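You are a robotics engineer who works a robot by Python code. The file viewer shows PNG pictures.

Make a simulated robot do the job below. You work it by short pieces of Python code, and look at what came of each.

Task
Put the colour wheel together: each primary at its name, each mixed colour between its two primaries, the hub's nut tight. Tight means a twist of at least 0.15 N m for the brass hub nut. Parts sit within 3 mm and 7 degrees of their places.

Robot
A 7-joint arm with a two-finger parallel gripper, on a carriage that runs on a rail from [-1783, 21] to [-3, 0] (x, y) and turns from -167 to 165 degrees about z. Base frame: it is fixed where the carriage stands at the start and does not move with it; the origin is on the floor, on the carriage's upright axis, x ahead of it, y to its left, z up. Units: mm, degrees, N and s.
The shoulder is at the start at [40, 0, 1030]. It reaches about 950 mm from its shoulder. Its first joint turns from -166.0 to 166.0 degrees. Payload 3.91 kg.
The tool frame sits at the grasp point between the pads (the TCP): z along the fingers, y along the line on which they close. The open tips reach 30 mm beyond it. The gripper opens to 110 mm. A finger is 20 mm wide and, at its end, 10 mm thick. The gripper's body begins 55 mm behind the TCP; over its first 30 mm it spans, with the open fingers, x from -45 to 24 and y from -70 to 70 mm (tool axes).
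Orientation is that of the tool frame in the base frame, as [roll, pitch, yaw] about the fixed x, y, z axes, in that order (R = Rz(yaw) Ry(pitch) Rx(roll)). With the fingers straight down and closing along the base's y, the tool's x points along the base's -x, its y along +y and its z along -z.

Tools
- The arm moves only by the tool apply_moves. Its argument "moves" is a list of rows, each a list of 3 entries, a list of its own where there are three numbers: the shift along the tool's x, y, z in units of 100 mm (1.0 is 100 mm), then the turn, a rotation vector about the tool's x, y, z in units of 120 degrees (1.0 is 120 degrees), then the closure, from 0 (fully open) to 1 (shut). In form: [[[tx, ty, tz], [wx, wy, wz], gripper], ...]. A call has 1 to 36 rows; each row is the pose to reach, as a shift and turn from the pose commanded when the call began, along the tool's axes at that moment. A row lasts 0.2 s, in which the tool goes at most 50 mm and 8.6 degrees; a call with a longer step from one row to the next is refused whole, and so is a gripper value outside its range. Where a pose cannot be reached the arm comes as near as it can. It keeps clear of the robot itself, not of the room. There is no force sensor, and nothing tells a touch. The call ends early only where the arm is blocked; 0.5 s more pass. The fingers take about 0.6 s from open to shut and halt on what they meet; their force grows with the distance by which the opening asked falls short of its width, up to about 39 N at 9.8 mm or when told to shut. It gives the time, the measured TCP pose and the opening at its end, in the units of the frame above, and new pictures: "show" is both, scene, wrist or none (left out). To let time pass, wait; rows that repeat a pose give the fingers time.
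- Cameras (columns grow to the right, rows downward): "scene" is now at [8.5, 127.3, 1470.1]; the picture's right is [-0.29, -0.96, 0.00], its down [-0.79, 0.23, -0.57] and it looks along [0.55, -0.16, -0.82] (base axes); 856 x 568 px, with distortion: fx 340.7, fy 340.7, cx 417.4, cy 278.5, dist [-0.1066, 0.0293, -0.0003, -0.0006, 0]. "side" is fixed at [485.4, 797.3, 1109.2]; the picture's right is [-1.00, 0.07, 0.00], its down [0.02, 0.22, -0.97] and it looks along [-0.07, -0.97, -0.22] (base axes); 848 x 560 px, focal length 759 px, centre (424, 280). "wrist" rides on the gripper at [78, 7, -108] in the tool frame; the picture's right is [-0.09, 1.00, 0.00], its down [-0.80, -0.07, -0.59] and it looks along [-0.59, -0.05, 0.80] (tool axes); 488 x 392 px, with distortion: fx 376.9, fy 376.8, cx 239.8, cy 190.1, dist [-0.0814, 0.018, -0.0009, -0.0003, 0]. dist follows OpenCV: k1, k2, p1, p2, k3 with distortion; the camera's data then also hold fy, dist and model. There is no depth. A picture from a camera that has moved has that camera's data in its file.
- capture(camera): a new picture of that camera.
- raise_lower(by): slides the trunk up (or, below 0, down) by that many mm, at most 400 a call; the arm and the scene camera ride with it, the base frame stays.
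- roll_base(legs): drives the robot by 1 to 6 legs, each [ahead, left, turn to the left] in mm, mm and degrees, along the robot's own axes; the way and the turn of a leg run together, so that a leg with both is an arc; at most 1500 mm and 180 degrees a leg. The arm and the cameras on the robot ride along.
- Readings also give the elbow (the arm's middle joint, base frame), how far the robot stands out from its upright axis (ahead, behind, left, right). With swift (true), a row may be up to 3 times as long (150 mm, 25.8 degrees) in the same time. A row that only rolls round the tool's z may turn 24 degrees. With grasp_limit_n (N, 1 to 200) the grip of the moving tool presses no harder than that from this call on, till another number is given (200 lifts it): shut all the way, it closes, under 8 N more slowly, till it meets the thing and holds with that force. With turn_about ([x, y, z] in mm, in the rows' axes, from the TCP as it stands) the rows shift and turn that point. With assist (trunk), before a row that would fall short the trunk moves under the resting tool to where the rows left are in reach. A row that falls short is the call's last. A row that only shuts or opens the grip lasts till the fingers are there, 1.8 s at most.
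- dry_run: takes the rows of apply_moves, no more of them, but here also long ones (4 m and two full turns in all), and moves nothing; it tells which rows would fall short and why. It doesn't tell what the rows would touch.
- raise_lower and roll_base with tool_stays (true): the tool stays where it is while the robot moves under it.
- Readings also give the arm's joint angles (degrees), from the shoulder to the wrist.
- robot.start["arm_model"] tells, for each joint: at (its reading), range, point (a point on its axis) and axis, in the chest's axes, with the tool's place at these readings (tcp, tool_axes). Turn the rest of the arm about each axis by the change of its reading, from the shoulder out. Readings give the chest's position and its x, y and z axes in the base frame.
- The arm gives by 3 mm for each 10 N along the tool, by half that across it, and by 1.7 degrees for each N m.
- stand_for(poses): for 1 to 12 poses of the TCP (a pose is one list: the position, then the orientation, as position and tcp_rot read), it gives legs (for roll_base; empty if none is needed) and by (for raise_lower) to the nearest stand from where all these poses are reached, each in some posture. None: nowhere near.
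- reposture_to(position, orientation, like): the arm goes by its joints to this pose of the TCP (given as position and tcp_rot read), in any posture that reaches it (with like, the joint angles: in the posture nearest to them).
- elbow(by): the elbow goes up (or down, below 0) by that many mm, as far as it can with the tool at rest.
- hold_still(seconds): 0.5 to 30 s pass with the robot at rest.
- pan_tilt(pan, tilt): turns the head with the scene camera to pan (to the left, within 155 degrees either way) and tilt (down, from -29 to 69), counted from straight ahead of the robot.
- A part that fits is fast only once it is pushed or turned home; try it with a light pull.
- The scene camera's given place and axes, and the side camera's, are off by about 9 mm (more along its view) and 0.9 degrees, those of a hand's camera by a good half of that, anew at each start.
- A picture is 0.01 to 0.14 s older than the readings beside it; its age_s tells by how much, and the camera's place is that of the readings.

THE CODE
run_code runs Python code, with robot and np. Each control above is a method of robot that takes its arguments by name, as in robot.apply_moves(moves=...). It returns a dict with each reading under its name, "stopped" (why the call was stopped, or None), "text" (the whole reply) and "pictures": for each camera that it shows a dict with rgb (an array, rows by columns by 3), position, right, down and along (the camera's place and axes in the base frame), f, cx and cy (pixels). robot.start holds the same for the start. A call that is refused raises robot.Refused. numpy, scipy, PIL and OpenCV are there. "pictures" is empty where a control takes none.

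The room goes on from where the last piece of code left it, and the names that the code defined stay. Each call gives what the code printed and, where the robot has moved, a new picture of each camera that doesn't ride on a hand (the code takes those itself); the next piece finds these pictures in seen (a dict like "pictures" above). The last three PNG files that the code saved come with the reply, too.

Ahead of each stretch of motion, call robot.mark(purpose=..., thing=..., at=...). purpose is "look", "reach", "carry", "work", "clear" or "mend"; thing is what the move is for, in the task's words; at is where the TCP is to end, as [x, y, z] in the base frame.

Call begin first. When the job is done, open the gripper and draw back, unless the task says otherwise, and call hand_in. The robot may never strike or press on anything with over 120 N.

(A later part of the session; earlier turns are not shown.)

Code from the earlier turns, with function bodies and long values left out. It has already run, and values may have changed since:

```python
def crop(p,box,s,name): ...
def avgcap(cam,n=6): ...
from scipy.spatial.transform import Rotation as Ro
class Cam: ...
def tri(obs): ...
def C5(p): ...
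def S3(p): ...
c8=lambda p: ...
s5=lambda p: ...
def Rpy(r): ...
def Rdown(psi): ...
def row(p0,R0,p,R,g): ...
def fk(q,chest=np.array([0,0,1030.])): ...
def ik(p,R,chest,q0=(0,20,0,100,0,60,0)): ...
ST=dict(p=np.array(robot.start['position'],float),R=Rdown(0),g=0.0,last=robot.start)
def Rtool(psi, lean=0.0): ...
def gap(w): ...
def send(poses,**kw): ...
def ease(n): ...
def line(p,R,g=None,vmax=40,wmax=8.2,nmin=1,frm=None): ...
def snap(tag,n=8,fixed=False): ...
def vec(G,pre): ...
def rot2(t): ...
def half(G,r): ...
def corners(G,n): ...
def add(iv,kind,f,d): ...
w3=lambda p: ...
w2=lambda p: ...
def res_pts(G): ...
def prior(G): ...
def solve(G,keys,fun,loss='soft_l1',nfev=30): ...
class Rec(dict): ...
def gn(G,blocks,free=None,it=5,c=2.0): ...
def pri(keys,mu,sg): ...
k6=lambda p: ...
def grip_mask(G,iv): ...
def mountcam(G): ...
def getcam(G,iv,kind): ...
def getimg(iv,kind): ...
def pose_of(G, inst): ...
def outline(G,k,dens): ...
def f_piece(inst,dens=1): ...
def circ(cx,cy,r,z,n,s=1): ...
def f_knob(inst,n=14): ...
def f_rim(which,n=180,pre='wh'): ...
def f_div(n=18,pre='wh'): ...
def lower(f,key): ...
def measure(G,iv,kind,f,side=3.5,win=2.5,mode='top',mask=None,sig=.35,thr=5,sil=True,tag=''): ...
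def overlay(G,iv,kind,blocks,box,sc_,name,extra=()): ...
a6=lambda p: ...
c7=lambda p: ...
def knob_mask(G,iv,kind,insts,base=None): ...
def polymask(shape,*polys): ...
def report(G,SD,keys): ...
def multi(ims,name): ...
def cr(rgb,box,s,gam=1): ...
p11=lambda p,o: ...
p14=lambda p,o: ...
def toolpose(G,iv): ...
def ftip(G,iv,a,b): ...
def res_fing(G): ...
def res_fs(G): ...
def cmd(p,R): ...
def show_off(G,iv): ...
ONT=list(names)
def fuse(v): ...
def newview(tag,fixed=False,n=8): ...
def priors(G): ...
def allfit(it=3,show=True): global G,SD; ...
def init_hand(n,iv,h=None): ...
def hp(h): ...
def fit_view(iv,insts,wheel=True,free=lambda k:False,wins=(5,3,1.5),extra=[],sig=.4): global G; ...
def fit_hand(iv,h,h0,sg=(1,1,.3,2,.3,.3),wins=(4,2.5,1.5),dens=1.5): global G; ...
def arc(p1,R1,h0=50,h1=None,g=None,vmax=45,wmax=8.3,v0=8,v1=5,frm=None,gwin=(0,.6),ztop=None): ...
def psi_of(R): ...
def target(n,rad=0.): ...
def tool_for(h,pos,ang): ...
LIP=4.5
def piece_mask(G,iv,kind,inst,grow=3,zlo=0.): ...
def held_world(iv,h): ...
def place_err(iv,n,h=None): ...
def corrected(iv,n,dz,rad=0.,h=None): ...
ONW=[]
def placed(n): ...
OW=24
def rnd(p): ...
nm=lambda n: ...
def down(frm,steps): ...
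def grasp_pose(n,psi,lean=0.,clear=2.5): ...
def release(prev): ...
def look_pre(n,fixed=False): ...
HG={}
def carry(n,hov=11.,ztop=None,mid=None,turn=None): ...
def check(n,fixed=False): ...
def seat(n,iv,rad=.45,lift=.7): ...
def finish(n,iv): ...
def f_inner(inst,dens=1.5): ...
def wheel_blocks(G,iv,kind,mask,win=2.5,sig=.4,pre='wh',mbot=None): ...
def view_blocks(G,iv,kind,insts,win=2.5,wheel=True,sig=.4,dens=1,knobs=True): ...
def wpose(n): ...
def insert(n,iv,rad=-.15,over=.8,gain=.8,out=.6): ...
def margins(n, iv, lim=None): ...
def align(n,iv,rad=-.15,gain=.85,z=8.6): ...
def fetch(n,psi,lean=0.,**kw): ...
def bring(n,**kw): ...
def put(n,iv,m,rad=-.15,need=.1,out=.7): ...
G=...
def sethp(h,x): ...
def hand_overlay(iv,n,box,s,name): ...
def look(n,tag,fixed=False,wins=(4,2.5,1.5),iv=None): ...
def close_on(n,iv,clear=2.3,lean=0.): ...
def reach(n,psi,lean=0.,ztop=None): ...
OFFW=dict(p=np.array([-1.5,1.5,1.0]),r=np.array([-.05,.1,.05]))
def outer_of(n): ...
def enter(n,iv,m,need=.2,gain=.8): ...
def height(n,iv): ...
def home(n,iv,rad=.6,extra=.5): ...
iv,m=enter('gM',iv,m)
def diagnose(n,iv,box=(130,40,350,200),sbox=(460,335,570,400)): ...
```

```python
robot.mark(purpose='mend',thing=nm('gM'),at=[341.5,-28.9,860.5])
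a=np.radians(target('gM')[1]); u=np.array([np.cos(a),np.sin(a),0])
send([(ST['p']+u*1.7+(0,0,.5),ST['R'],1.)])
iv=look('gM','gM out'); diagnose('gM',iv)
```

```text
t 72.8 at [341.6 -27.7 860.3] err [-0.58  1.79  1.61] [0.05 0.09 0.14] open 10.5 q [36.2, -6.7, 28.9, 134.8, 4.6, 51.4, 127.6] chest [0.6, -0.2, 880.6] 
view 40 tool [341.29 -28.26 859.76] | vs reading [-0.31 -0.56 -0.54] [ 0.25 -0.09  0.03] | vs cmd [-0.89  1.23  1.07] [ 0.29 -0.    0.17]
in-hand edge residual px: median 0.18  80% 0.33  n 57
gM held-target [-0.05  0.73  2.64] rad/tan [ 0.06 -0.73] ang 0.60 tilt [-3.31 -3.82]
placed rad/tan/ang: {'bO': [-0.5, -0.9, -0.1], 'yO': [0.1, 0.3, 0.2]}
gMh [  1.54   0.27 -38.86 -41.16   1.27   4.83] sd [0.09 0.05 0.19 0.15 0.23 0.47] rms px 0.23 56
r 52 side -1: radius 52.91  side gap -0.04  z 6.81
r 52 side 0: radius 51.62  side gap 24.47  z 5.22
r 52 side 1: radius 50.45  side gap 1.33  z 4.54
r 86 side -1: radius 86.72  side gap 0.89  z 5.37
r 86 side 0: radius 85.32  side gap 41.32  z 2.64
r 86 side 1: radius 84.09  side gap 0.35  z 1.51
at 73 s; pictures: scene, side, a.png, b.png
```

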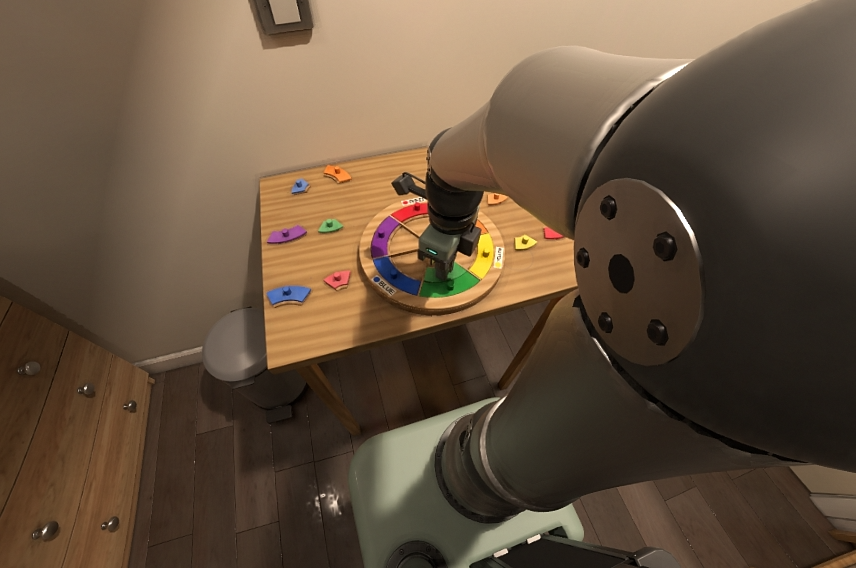

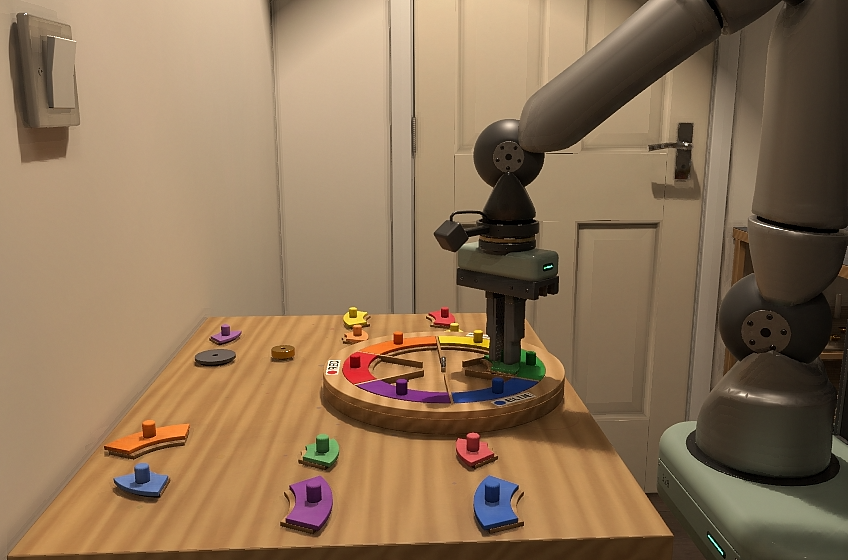

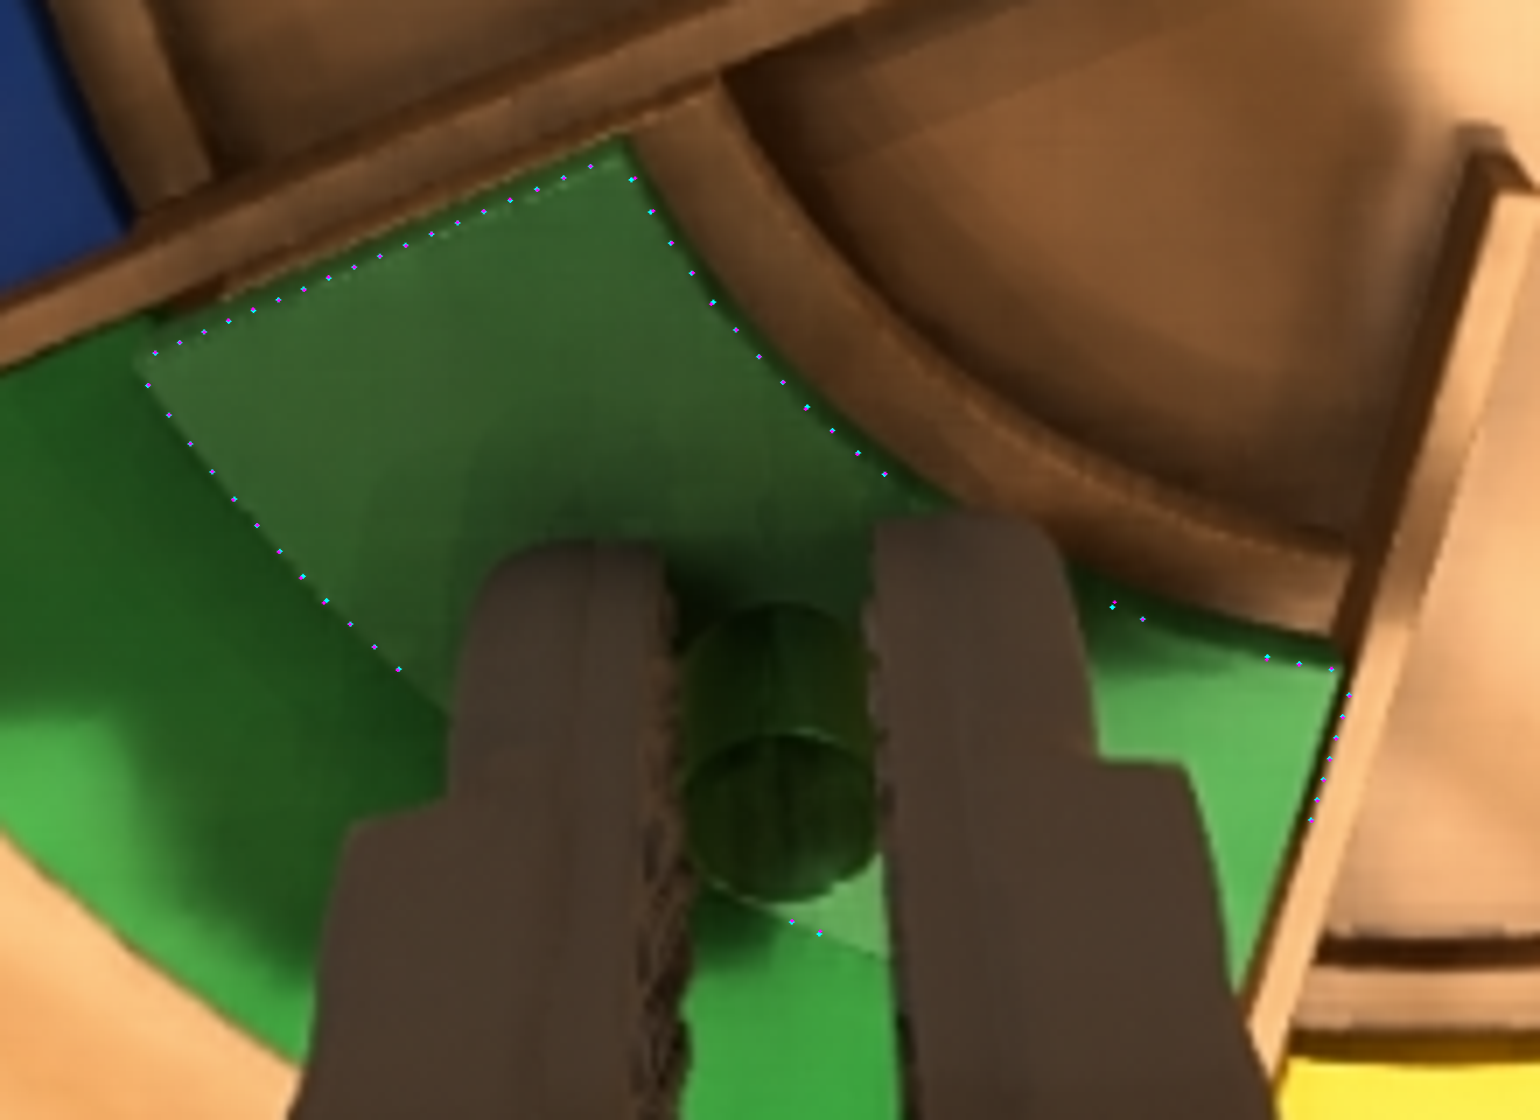

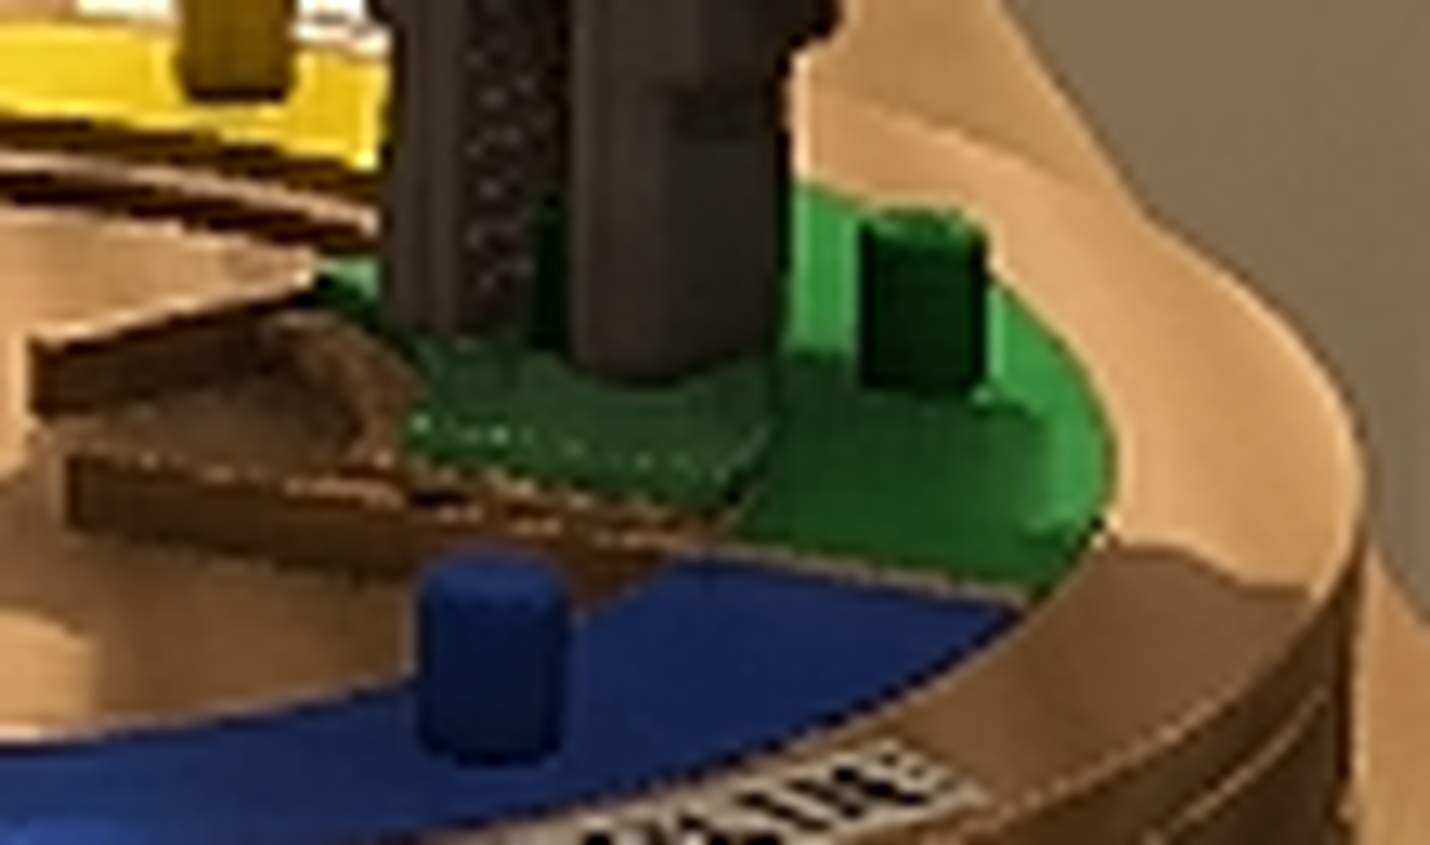

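```python
sethp('gMh',[1.93,-0.02,-39.99,-42.12,-0.2,4.79])
Z=Ro.from_euler('z',-.6,degrees=True).as_matrix()
p0=ST['p'].copy(); R=Z@ST['R']
send([(p0+(.3,-.3,-1.6),R,1.),(p0+(.3,-.3,-3.2),R,1.)])
iv=newview('gM down'); fit_view(iv,ONT+ONW+['gMh'],wins=(4,2.5,1.5)); show_off(G,iv); diagnose('gM',iv)
```

```text
t 73.5 at [341.2 -26.6 858.1] err [-1.28  3.19  2.61] [ 0.04 -0.05  0.14] open 10.5 q [36.2, -6.5, 29.1, 134.9, 4.2, 50.9, 128.6] chest [0.6, -0.1, 880.7] 
view 41 tool [341.67 -28.06 857.58] | vs reading [ 0.47 -1.46 -0.52] [ 0.13 -0.02  0.06] | vs cmd [-0.81  1.72  2.09] [ 0.17 -0.07  0.2 ]
gMh [  2.21   0.   -40.29 -41.24   1.22   2.08] sd [0.08 0.05 0.19 0.15 0.24 0.46] rms px 0.18 57
r 52 side -1: radius 52.88  side gap 0.77  z 1.47
r 52 side 0: radius 52.28  side gap 24.80  z 0.89
r 52 side 1: radius 51.66  side gap 1.12  z 0.80
r 86 side -1: radius 86.70  side gap 1.37  z 0.51
r 86 side 0: radius 86.07  side gap 41.69  z -0.48
r 86 side 1: radius 85.43  side gap 0.50  z -0.63
at 74 s; pictures: scene, side, a.png, b.png
```

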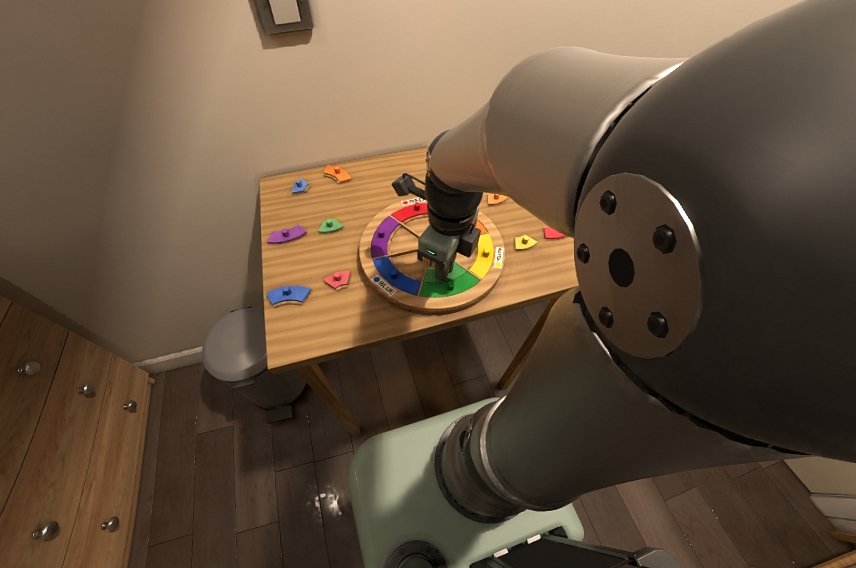

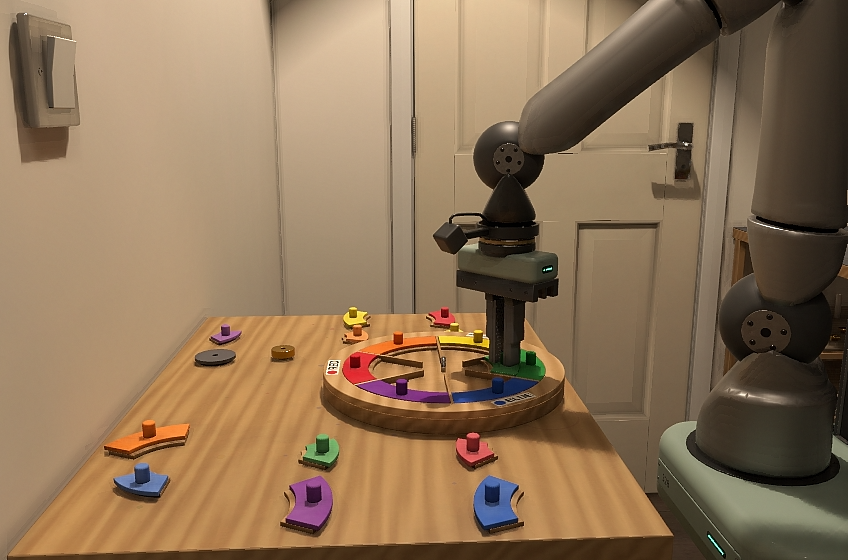

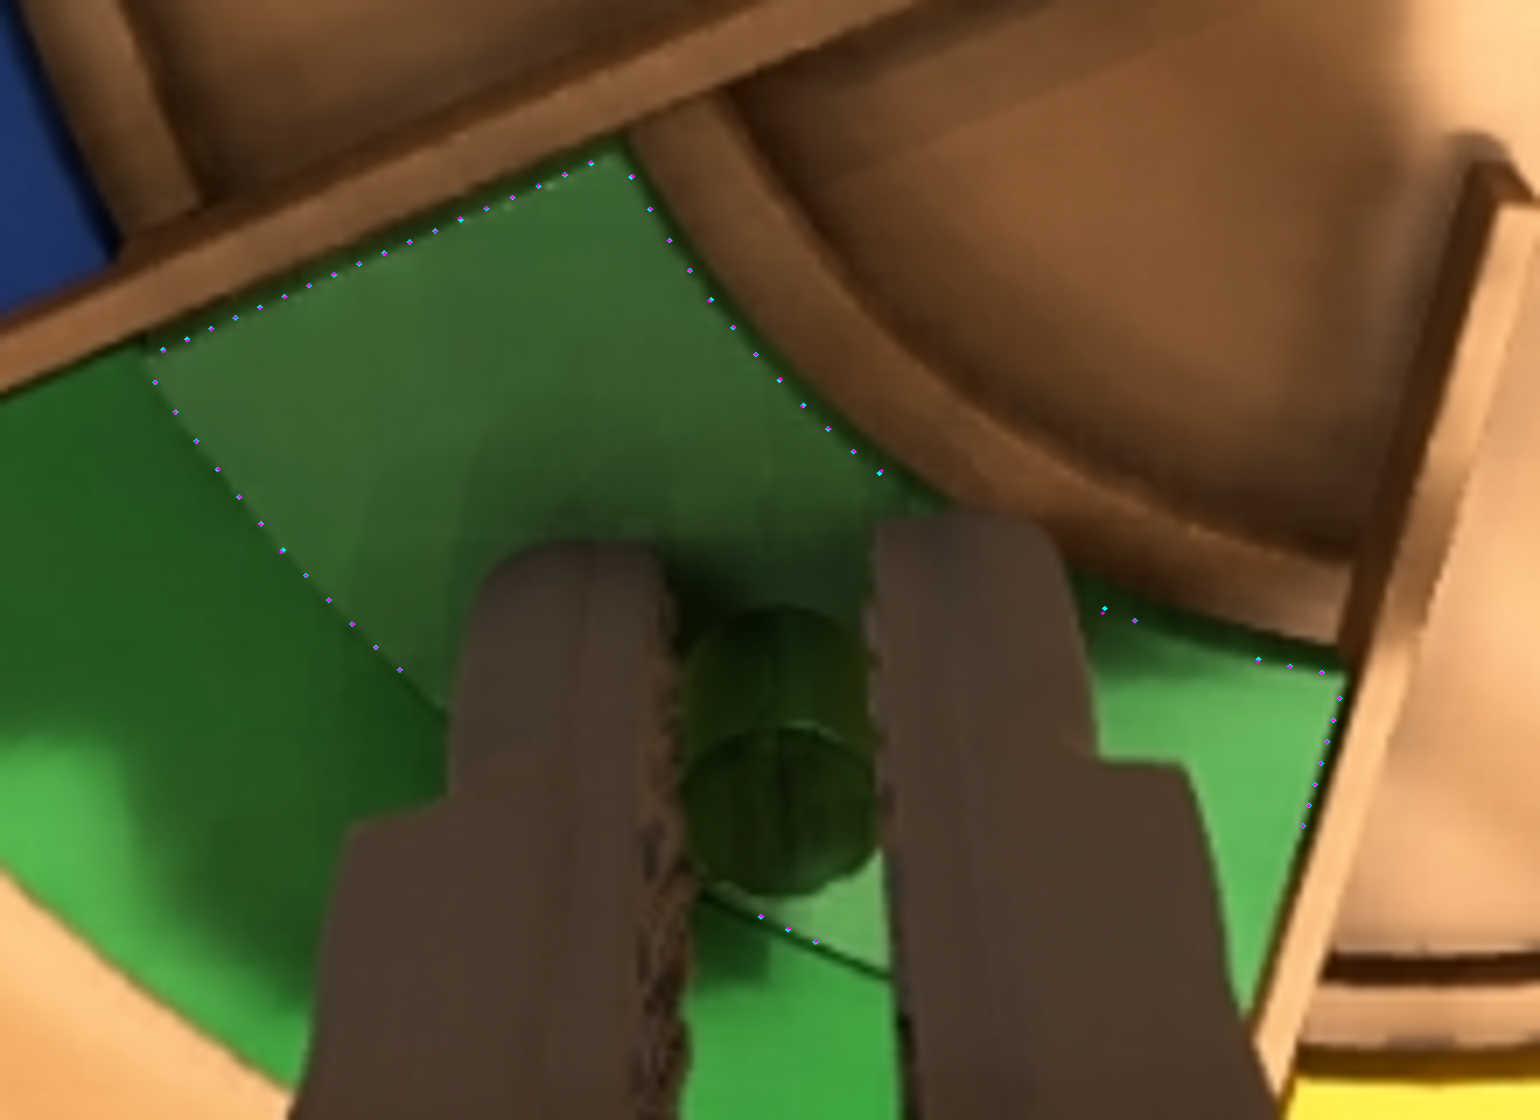

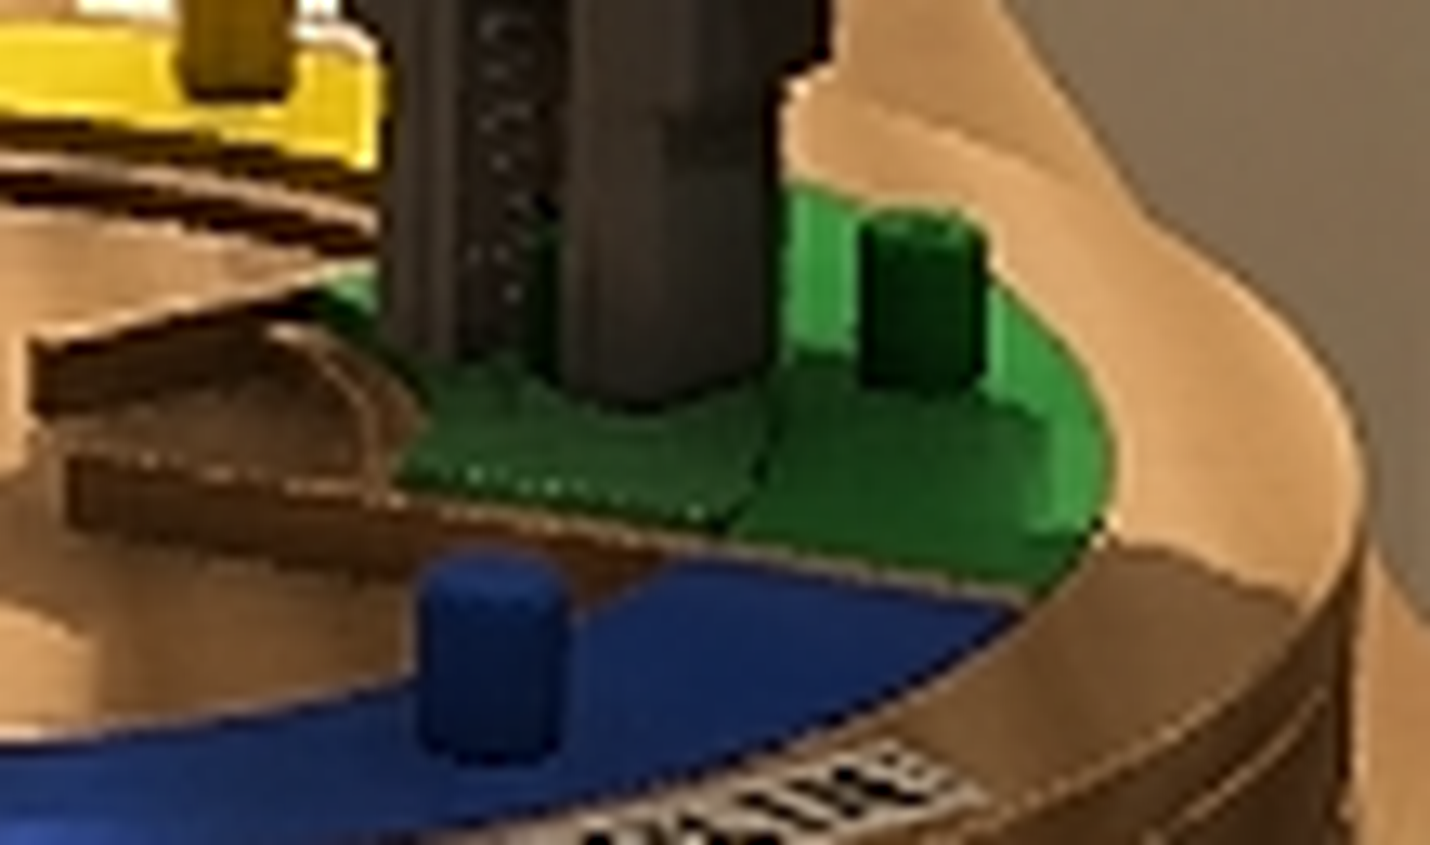

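```python
def push_outer(n):
    a=np.radians(target(n)[1]); u=np.array([np.cos(a),np.sin(a)]); r=wpose(n)[0]; q=n
    while q[1]!='O':
        r-=dict(M=.54,I=.68)[q[1]]; q=outer_of(q); cur=wpose(q)[0]
        if r>cur: G[q+'wx']+=u[0]*(r-cur); G[q+'wy']+=u[1]*(r-cur)
        r=max(r,cur)
def carry(n,hov=11.,ztop=None,mid=None,rad=1.2):
    pos,ang=target(n,rad); pt,Rt=tool_for(n+'h',pos+(0,0,hov),ang)
    p,R=pt-OFFW['p'],Ro.from_rotvec(-OFFW['r'],degrees=True).as_matrix()@Rt
    print('carry to',pt,'psi',psi_of(Rt))
    path=mid or []
    path=path+arc(p+(0,0,8),R,ztop=ztop or 902,v1=6,frm=path[-1] if path else None); path+=down(path[-1],[5,3])
    t=robot.dry_run(moves=[row(ST['p'],ST['R'],*x) for x in path[-36:]])['text']
    if 'every row' not in t: print(t); raise RuntimeError('reach')
    robot.mark(purpose='carry',thing=nm(n),at=rnd(pt-(0,0,hov)))
    send(path)
_send=send
def send(poses,**kw):
    kw.setdefault('grasp_limit_n',GL['n']); return _send(poses,**kw)
GL=dict(n=38)
def enter(n,iv,m,gain=.75):
    # lower layer between the dividers, still above the outer piece's edge
    rin=max(min(wpose(outer_of(n))[0]-.1,-.0),-1.3)
    if m[1:].min()<-.5: iv,m=align(n,iv,1.2,gain=gain,z=9.)
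    p0=ST['p'].copy(); pa,R=corrected(iv,n,8.5,1.1); pb,_=corrected(iv,n,6.6,.9); pc,_=corrected(iv,n,5.2,max(rin,-.5)+.2)
    a=np.radians(target(n)[1]); tv=np.array([-np.sin(a),np.cos(a)]); off=(1-gain)*((pa-p0)[:2]@tv)*tv
    for q in (pa,pb,pc): q[:2]-=off
    pa[2]=min(pa[2],p0[2])
    send([(pa,R,1.),(pb,R,1.),(pc,R,1.)])
    iv=look(n,n+' in'); return iv,margins(n,iv)
finish('gM',iv); push_outer('gM')
fetch('rM',-40)
iv,m=bring('rM')
```

```text
t 74.4 at [340.7 -28.4 858. ] err [-1.78  1.39  2.51] [ 0.04 -0.05  0.14] open 23.8 q [36.2, -6.4, 29.1, 135.0, 4.2, 50.7, 128.7] chest [0.6, -0.2, 880.6] 
t 78.3 at [ 385.6 -305.   840.3] err [-1.09  1.05  1.76] [0.13 0.25 0.05] open 23.8 q [52.3, 18.0, 13.0, 109.2, -4.9, 53.5, 3.1] chest [-0.4, -0.5, 879.8] 
view 42 tool [ 386.15 -305.23  839.94] | vs reading [ 0.55 -0.23 -0.36] [ 0.05  0.02 -0.01] | vs cmd [-0.53  0.82  1.4 ] [0.18 0.27 0.04]
in tool [  -1.34    0.4   -40.54 -135.78   -0.03   -0.24]
t 78.8 at [ 385.5 -304.9  840.2] err [-1.19  1.15  1.66] [0.13 0.25 0.05] open 10.3 q [52.3, 18.0, 13.0, 109.2, -4.9, 53.5, 3.1] chest [-0.4, -0.5, 879.8] 
view 43 tool [ 386.02 -305.19  840.12] | vs reading [ 0.52 -0.29 -0.08] [ 0.03  0.04 -0.01] | vs cmd [-0.67  0.86  1.58] [0.16 0.29 0.04]
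expected [  -1.04   -0.01  -40.72 -135.95   -0.     -0.25]
rMh [  -1.07   -0.05  -40.67 -135.95    0.1    -0.3 ] sd [0.06 0.04 0.14 0.1  0.18 0.19] rms px 0.2 54
carry to [483.45 -30.24 868.84] psi 135.22722711757214
t 84.5 at [482.2 -29.1 866.9] err [-2.75  2.64 -0.94] [-0.19  0.1  -0.18] open 10.3 q [43.4, 17.7, 46.9, 110.9, -15.6, 57.4, -124.3] chest [-0.8, 0.9, 880.0] 
view 44 tool [482.3  -28.4  867.91] | vs reading [0.1  0.7  1.01] [ 0.03 -0.02 -0.06] | vs cmd [-2.65  3.35  0.08] [-0.17  0.08 -0.24]
in-hand edge residual px: median 0.24  80% 0.47  n 54
rM held-target [ 0.07  1.74 10.08] rad/tan [0.04 1.74] ang -0.29 tilt [-0.02  0.12]
placed rad/tan/ang: {'rO': [0.0, -0.4, -0.2], 'oO': [-0.7, -0.0, -0.3], 'gM': [0.2, 0.0, 1.0]}
clearances outer,+,- [-0.52 -0.62  2.32]
at 84 s; pictures: scene, side, b.png, a.png
```

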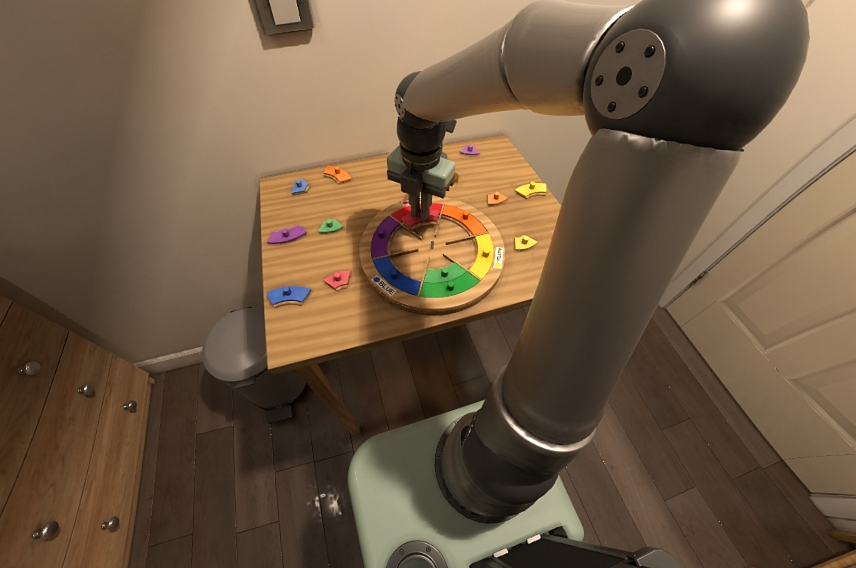

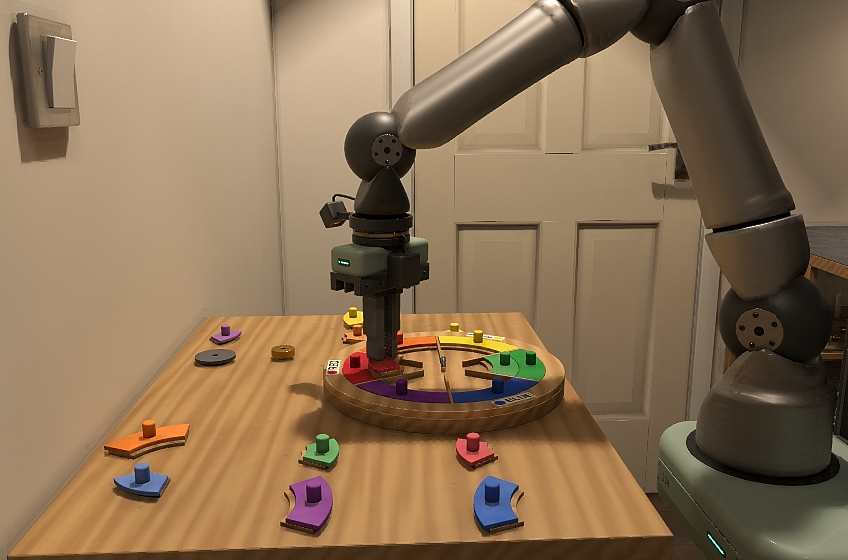

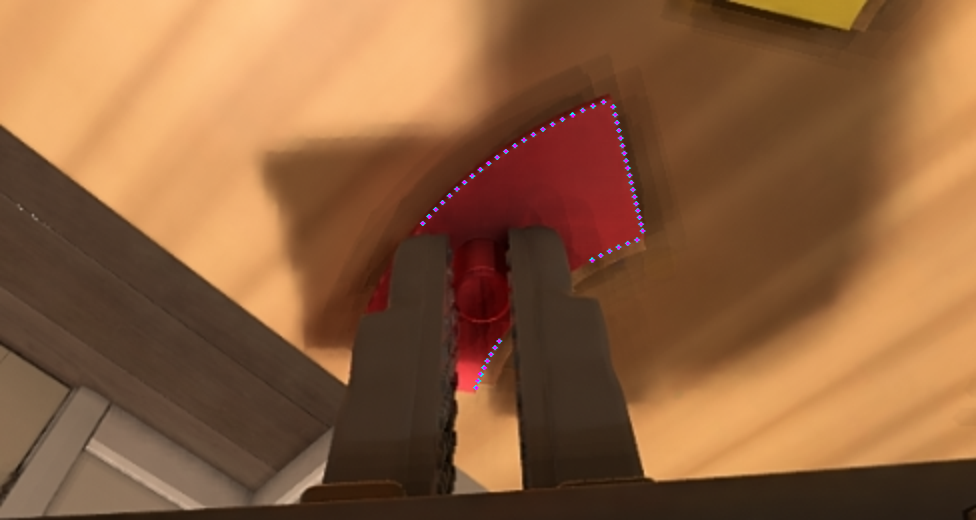

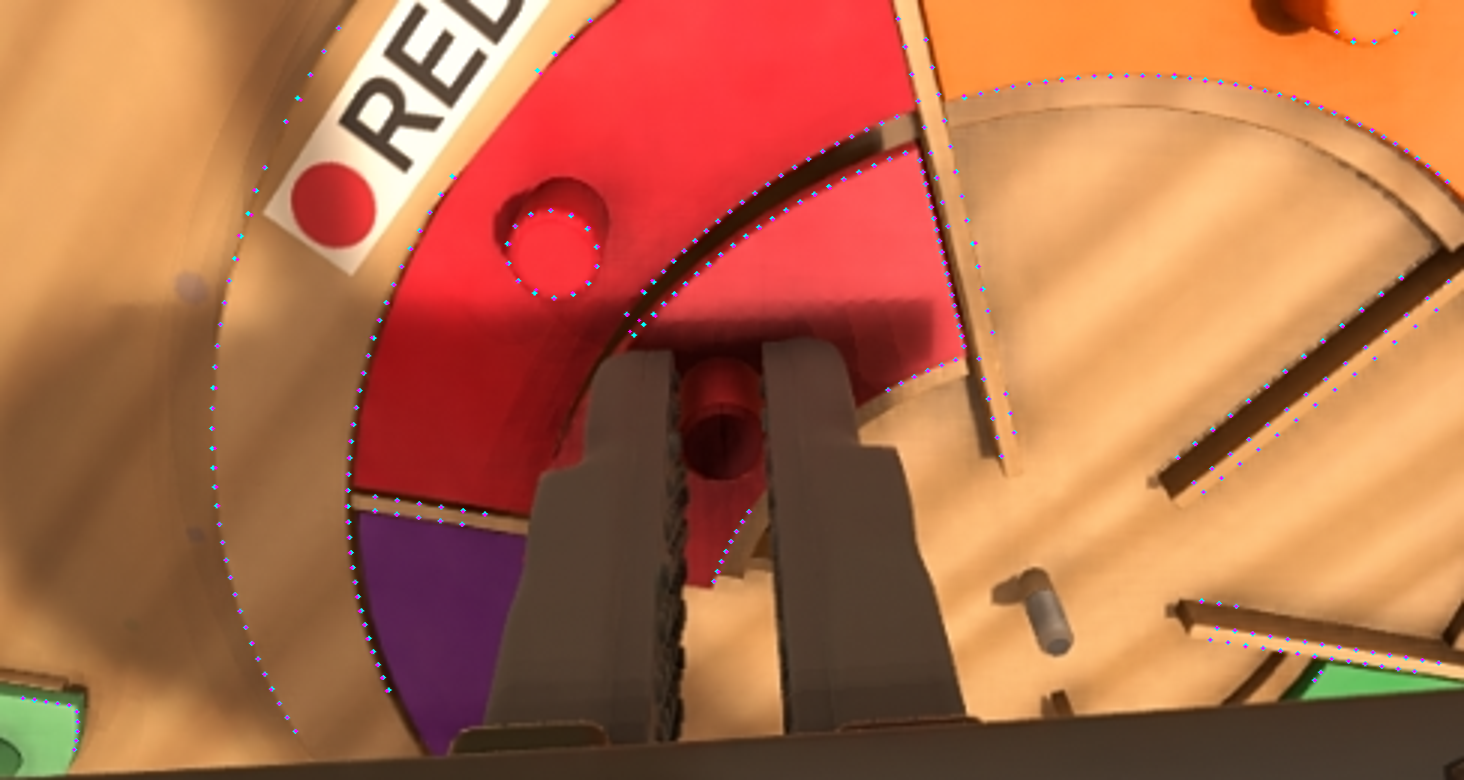

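```python
iv,m=enter('rM',iv,m)
```

```text
t 84.9 at [483.7 -30.5 867. ] err [-2.09  2.56  0.24] [-0.19  0.09  0.04] open 10.3 q [43.4, 18.2, 46.9, 110.7, -16.0, 57.4, -124.8] chest [-0.7, 0.9, 880.0] 
view 45 tool [484.23 -30.33 866.74] | vs reading [ 0.53  0.17 -0.26] [ 0.02 -0.   -0.01] | vs cmd [-1.56  2.73 -0.01] [-0.17  0.09  0.02]
in-hand edge residual px: median 0.20  80% 0.43  n 54
rM held-target [ 2.   -0.19  8.91] rad/tan [ 2.   -0.17] ang 0.26 tilt [-0.01  0.12]
placed rad/tan/ang: {'oO': [-0.6, 0.0, -0.3]}
clearances outer,+,- [-1.58  1.93  1.74]
t 86.0 at [481.9 -30.4 863.3] err [-2.02  2.51  0.25] [-0.19  0.09  0.19] open 10.3 q [43.5, 18.1, 46.8, 111.3, -16.0, 56.8, -124.8] chest [-0.8, 0.9, 880.0] 
view 46 tool [481.95 -30.74 863.65] | vs reading [ 0.05 -0.34  0.35] [ 0.01 -0.03  0.05] | vs cmd [-1.97  2.17  0.6 ] [-0.18  0.06  0.24]
in-hand edge residual px: median 0.35  80% 0.44  n 54
rM held-target [-0.27 -0.6   5.81] rad/tan [-0.26 -0.61] ang 0.22 tilt [-0.04  0.13]
placed rad/tan/ang: {'oO': [-0.6, 0.1, -0.3]}
clearances outer,+,- [0.42 1.2  0.23]
at 86 s; pictures: scene, side, a.png
```

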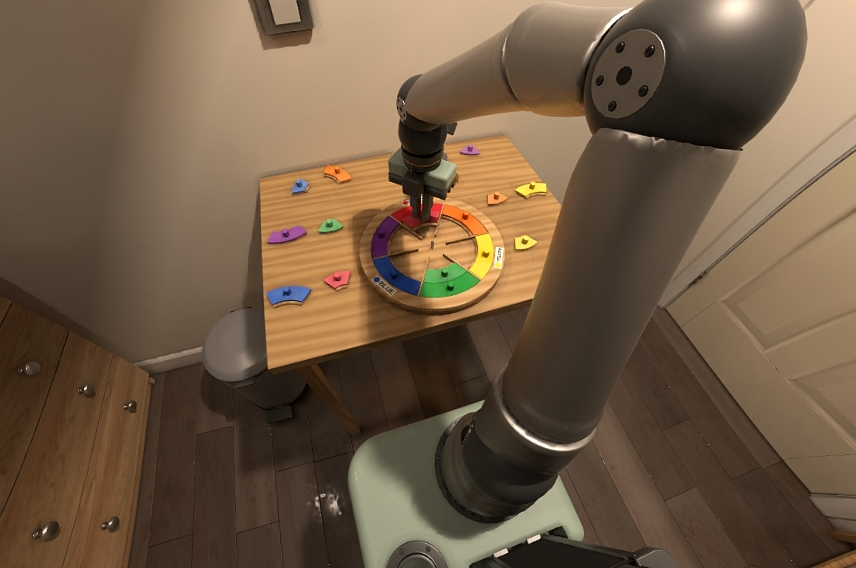

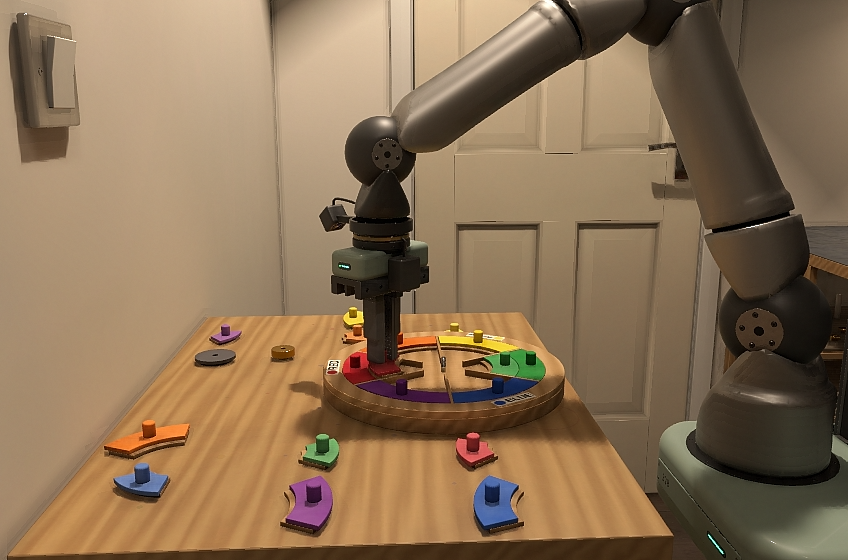

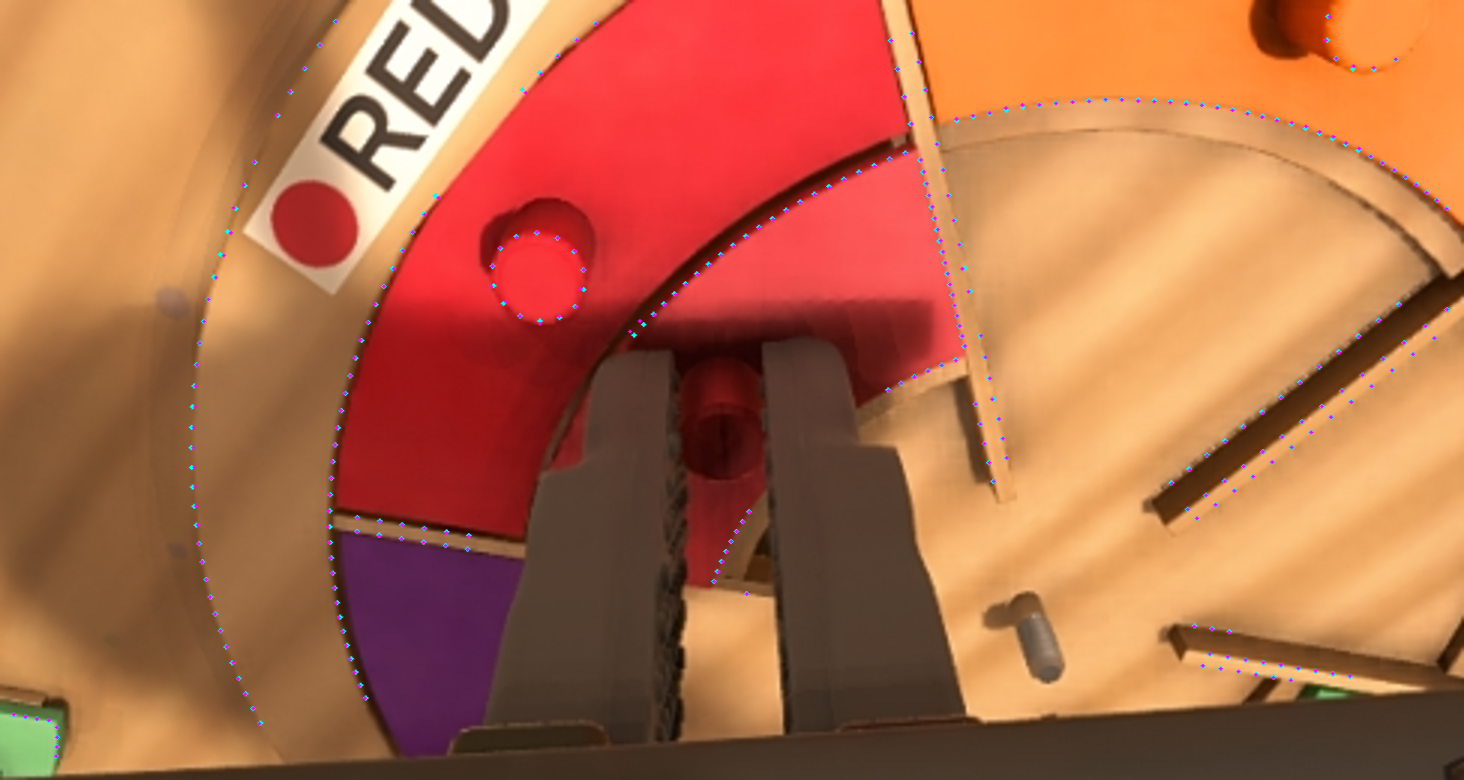

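```python
def home(n,iv,m,seat=.9,gain=.7):
    rin=max(min(wpose(outer_of(n))[0]-.15,-.1),-1.35)
    for k in range(3):
        if m[0]>0.05: break
        p,R=corrected(iv,n,4.7,rin); p[2]=min(p[2],ST['p'][2]); send([(p,R,1.)]); iv=look(n,n+' in2'); m=margins(n,iv)
    p0=ST['p'].copy(); pa,R=corrected(iv,n,2.5,rin); pb,_=corrected(iv,n,1.2,seat); pc,_=corrected(iv,n,-.6,seat)
    off=(1-gain)*(pa-p0)[:2]
    for q in (pa,pb,pc): q[:2]-=off
    send([(np.r_[pa[:2],min(p0[2],pa[2]+2)],R,1.),(pa,R,1.),(pb,R,1.),(pc,R,1.)])
    iv=check(n); h=n+'h'
    bh=measure(G,iv,'H',f_piece(h,1.5),win=2.5,mask=knob_mask(G,iv,'W',[h],grip_mask(G,iv)),thr=3); e=np.abs(bh(G)/bh.W)
    print('in-hand residual median %.2f 80%% %.2f'%(np.median(e),np.percentile(e,80)),'height %.2f'%height(n,iv))
    return iv
iv=home('rM',iv,m)
```

```text
t 87.1 at [482.9 -31.1 856.7] err [-2.19  1.4   0.06] [-0.26  0.17 -0.09] open 10.3 q [43.0, 18.7, 46.3, 111.6, -16.5, 56.1, -123.8] chest [-0.8, 0.9, 880.0] 
view 47 tool [482.78 -30.8  857.6 ] | vs reading [-0.12  0.3   0.9 ] [ 0.1  -0.03  0.02] | vs cmd [-2.31  1.7   0.97] [-0.16  0.13 -0.07]
rM held-target [ 0.51 -0.66 -0.23] rad/tan [ 0.52 -0.65] ang -0.31 tilt [0.03 0.11]
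in-hand residual median 1.17 80% 1.60 height -0.23
at 87 s; pictures: scene, side, a.png
```

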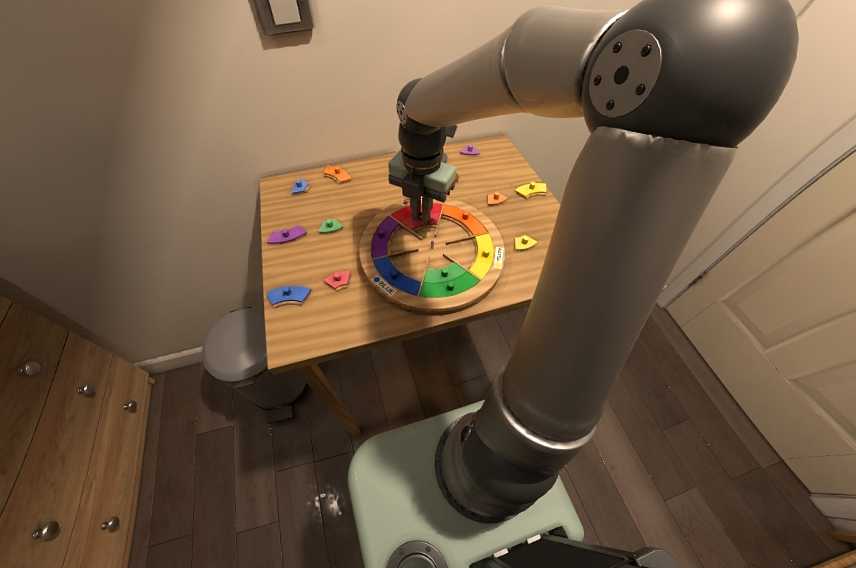

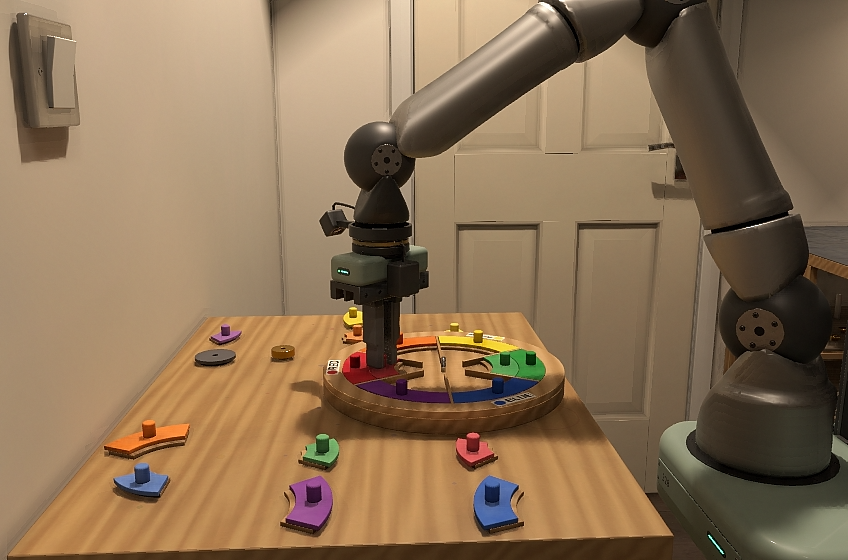

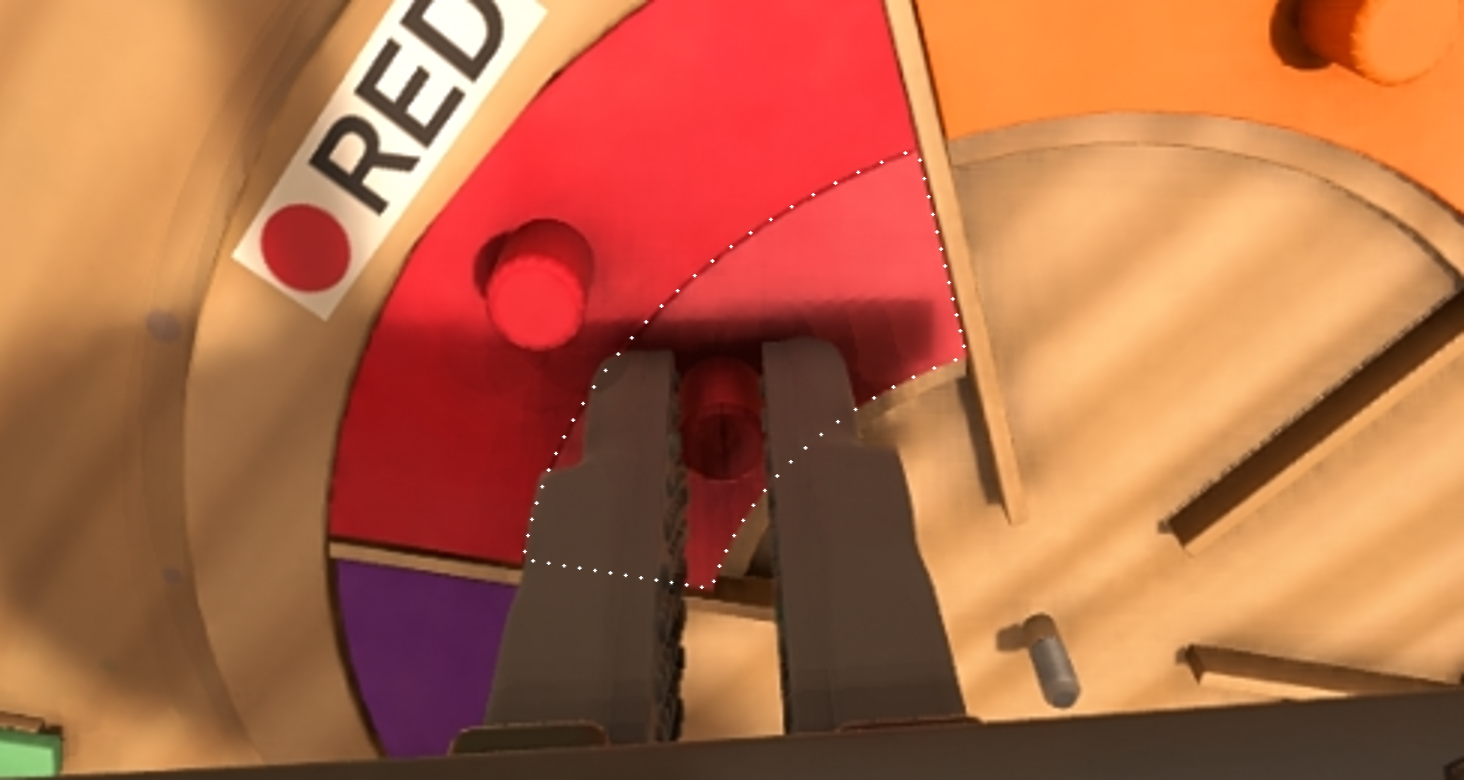

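```python
finish('rM',iv); push_outer('rM')
fetch('yM',35)
iv,m=bring('yM')
iv,m=enter('yM',iv,m)
```

```text
t 87.7 at [482.9 -31.1 856.7] err [-2.19  1.4   0.06] [-0.26  0.17 -0.09] open 24.3 q [43.0, 18.7, 46.3, 111.6, -16.5, 56.1, -123.8] chest [-0.8, 0.9, 880.0] 
t 91.6 at [ 523.3 -309.4  839.8] err [-1.53  3.62  1.26] [ 0.17 -0.15  0.25] open 24.3 q [45.8, 34.1, 19.4, 84.9, -11.8, 63.1, -59.3] chest [-0.7, 0.8, 879.9] 
view 48 tool [ 523.48 -309.72  839.67] | vs reading [ 0.18 -0.32 -0.13] [-0.02  0.13  0.04] | vs cmd [-1.36  3.3   1.13] [ 0.15 -0.02  0.29]
in tool [ -1.27  -1.41 -40.26 -35.95  -0.05   0.18]
t 92.3 at [ 524.8 -311.4  839.6] err [-0.83  2.75  1.06] [ 0.25 -0.09  0.25] open 10.5 q [45.9, 34.2, 19.3, 84.5, -11.8, 63.2, -59.5] chest [-0.7, 0.8, 879.9] 
view 49 tool [ 524.2  -311.32  839.78] | vs reading [-0.6   0.08  0.18] [-0.06  0.15  0.12] | vs cmd [-1.43  2.84  1.24] [0.2  0.06 0.37]
expected [ -1.09   0.09 -40.38 -35.99  -0.14   0.15]
yMh [ -1.1    0.08 -40.37 -35.99  -0.16  -0.03] sd [0.05 0.04 0.1  0.09 0.15 0.18] rms px 0.24 69
carry to [374.77 -93.55 868.54] psi -84.73617153176531
t 96.8 at [373.7 -92.2 869.4] err [-2.57  2.85  1.86] [0.33 0.1  0.09] open 10.5 q [26.4, -0.3, 10.6, 127.2, 0.7, 53.1, 68.5] chest [-0.7, 0.8, 879.9] 
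view 50 tool [374.37 -92.73 868.77] | vs reading [ 0.67 -0.53 -0.63] [ 0.05  0.01 -0.02] | vs cmd [-1.9   2.32  1.22] [0.38 0.1  0.06]
in-hand edge residual px: median 0.23  80% 0.40  n 69
yM held-target [-1.01  0.09 11.23] rad/tan [ 0.44 -0.92] ang 0.01 tilt [ 0.   -0.43]
placed rad/tan/ang: {'oO': [-0.6, 0.2, -0.4], 'gM': [-0.0, -0.0, 1.1], 'rM': [0.6, -0.7, -0.3]}
clearances outer,+,- [-0.19  1.9   0.34]
t 97.7 at [376.3 -91.9 863. ] err [-0.7   3.26  1.49] [-0.18  0.15  0.1 ] open 10.5 q [26.1, 0.5, 10.8, 127.4, -0.2, 52.0, 69.5] chest [-0.7, 0.8, 879.9] 
view 51 tool [376.32 -92.85 863.  ] | vs reading [ 0.02 -0.95 -0.  ] [ 0.01  0.07 -0.03] | vs cmd [-0.68  2.31  1.49] [-0.17  0.22  0.07]
in-hand edge residual px: median 0.18  80% 0.36  n 69
yM held-target [ 0.85 -0.42  5.45] rad/tan [-0.08  0.95] ang 0.01 tilt [0.12 0.12]
placed rad/tan/ang: {'oO': [-0.6, 0.2, -0.5], 'gM': [-0.1, -0.1, 1.1], 'rM': [0.6, -0.7, -0.3]}
clearances outer,+,- [0.19 0.03 1.68]
at 98 s; pictures: scene, side, b.png, a.png
```

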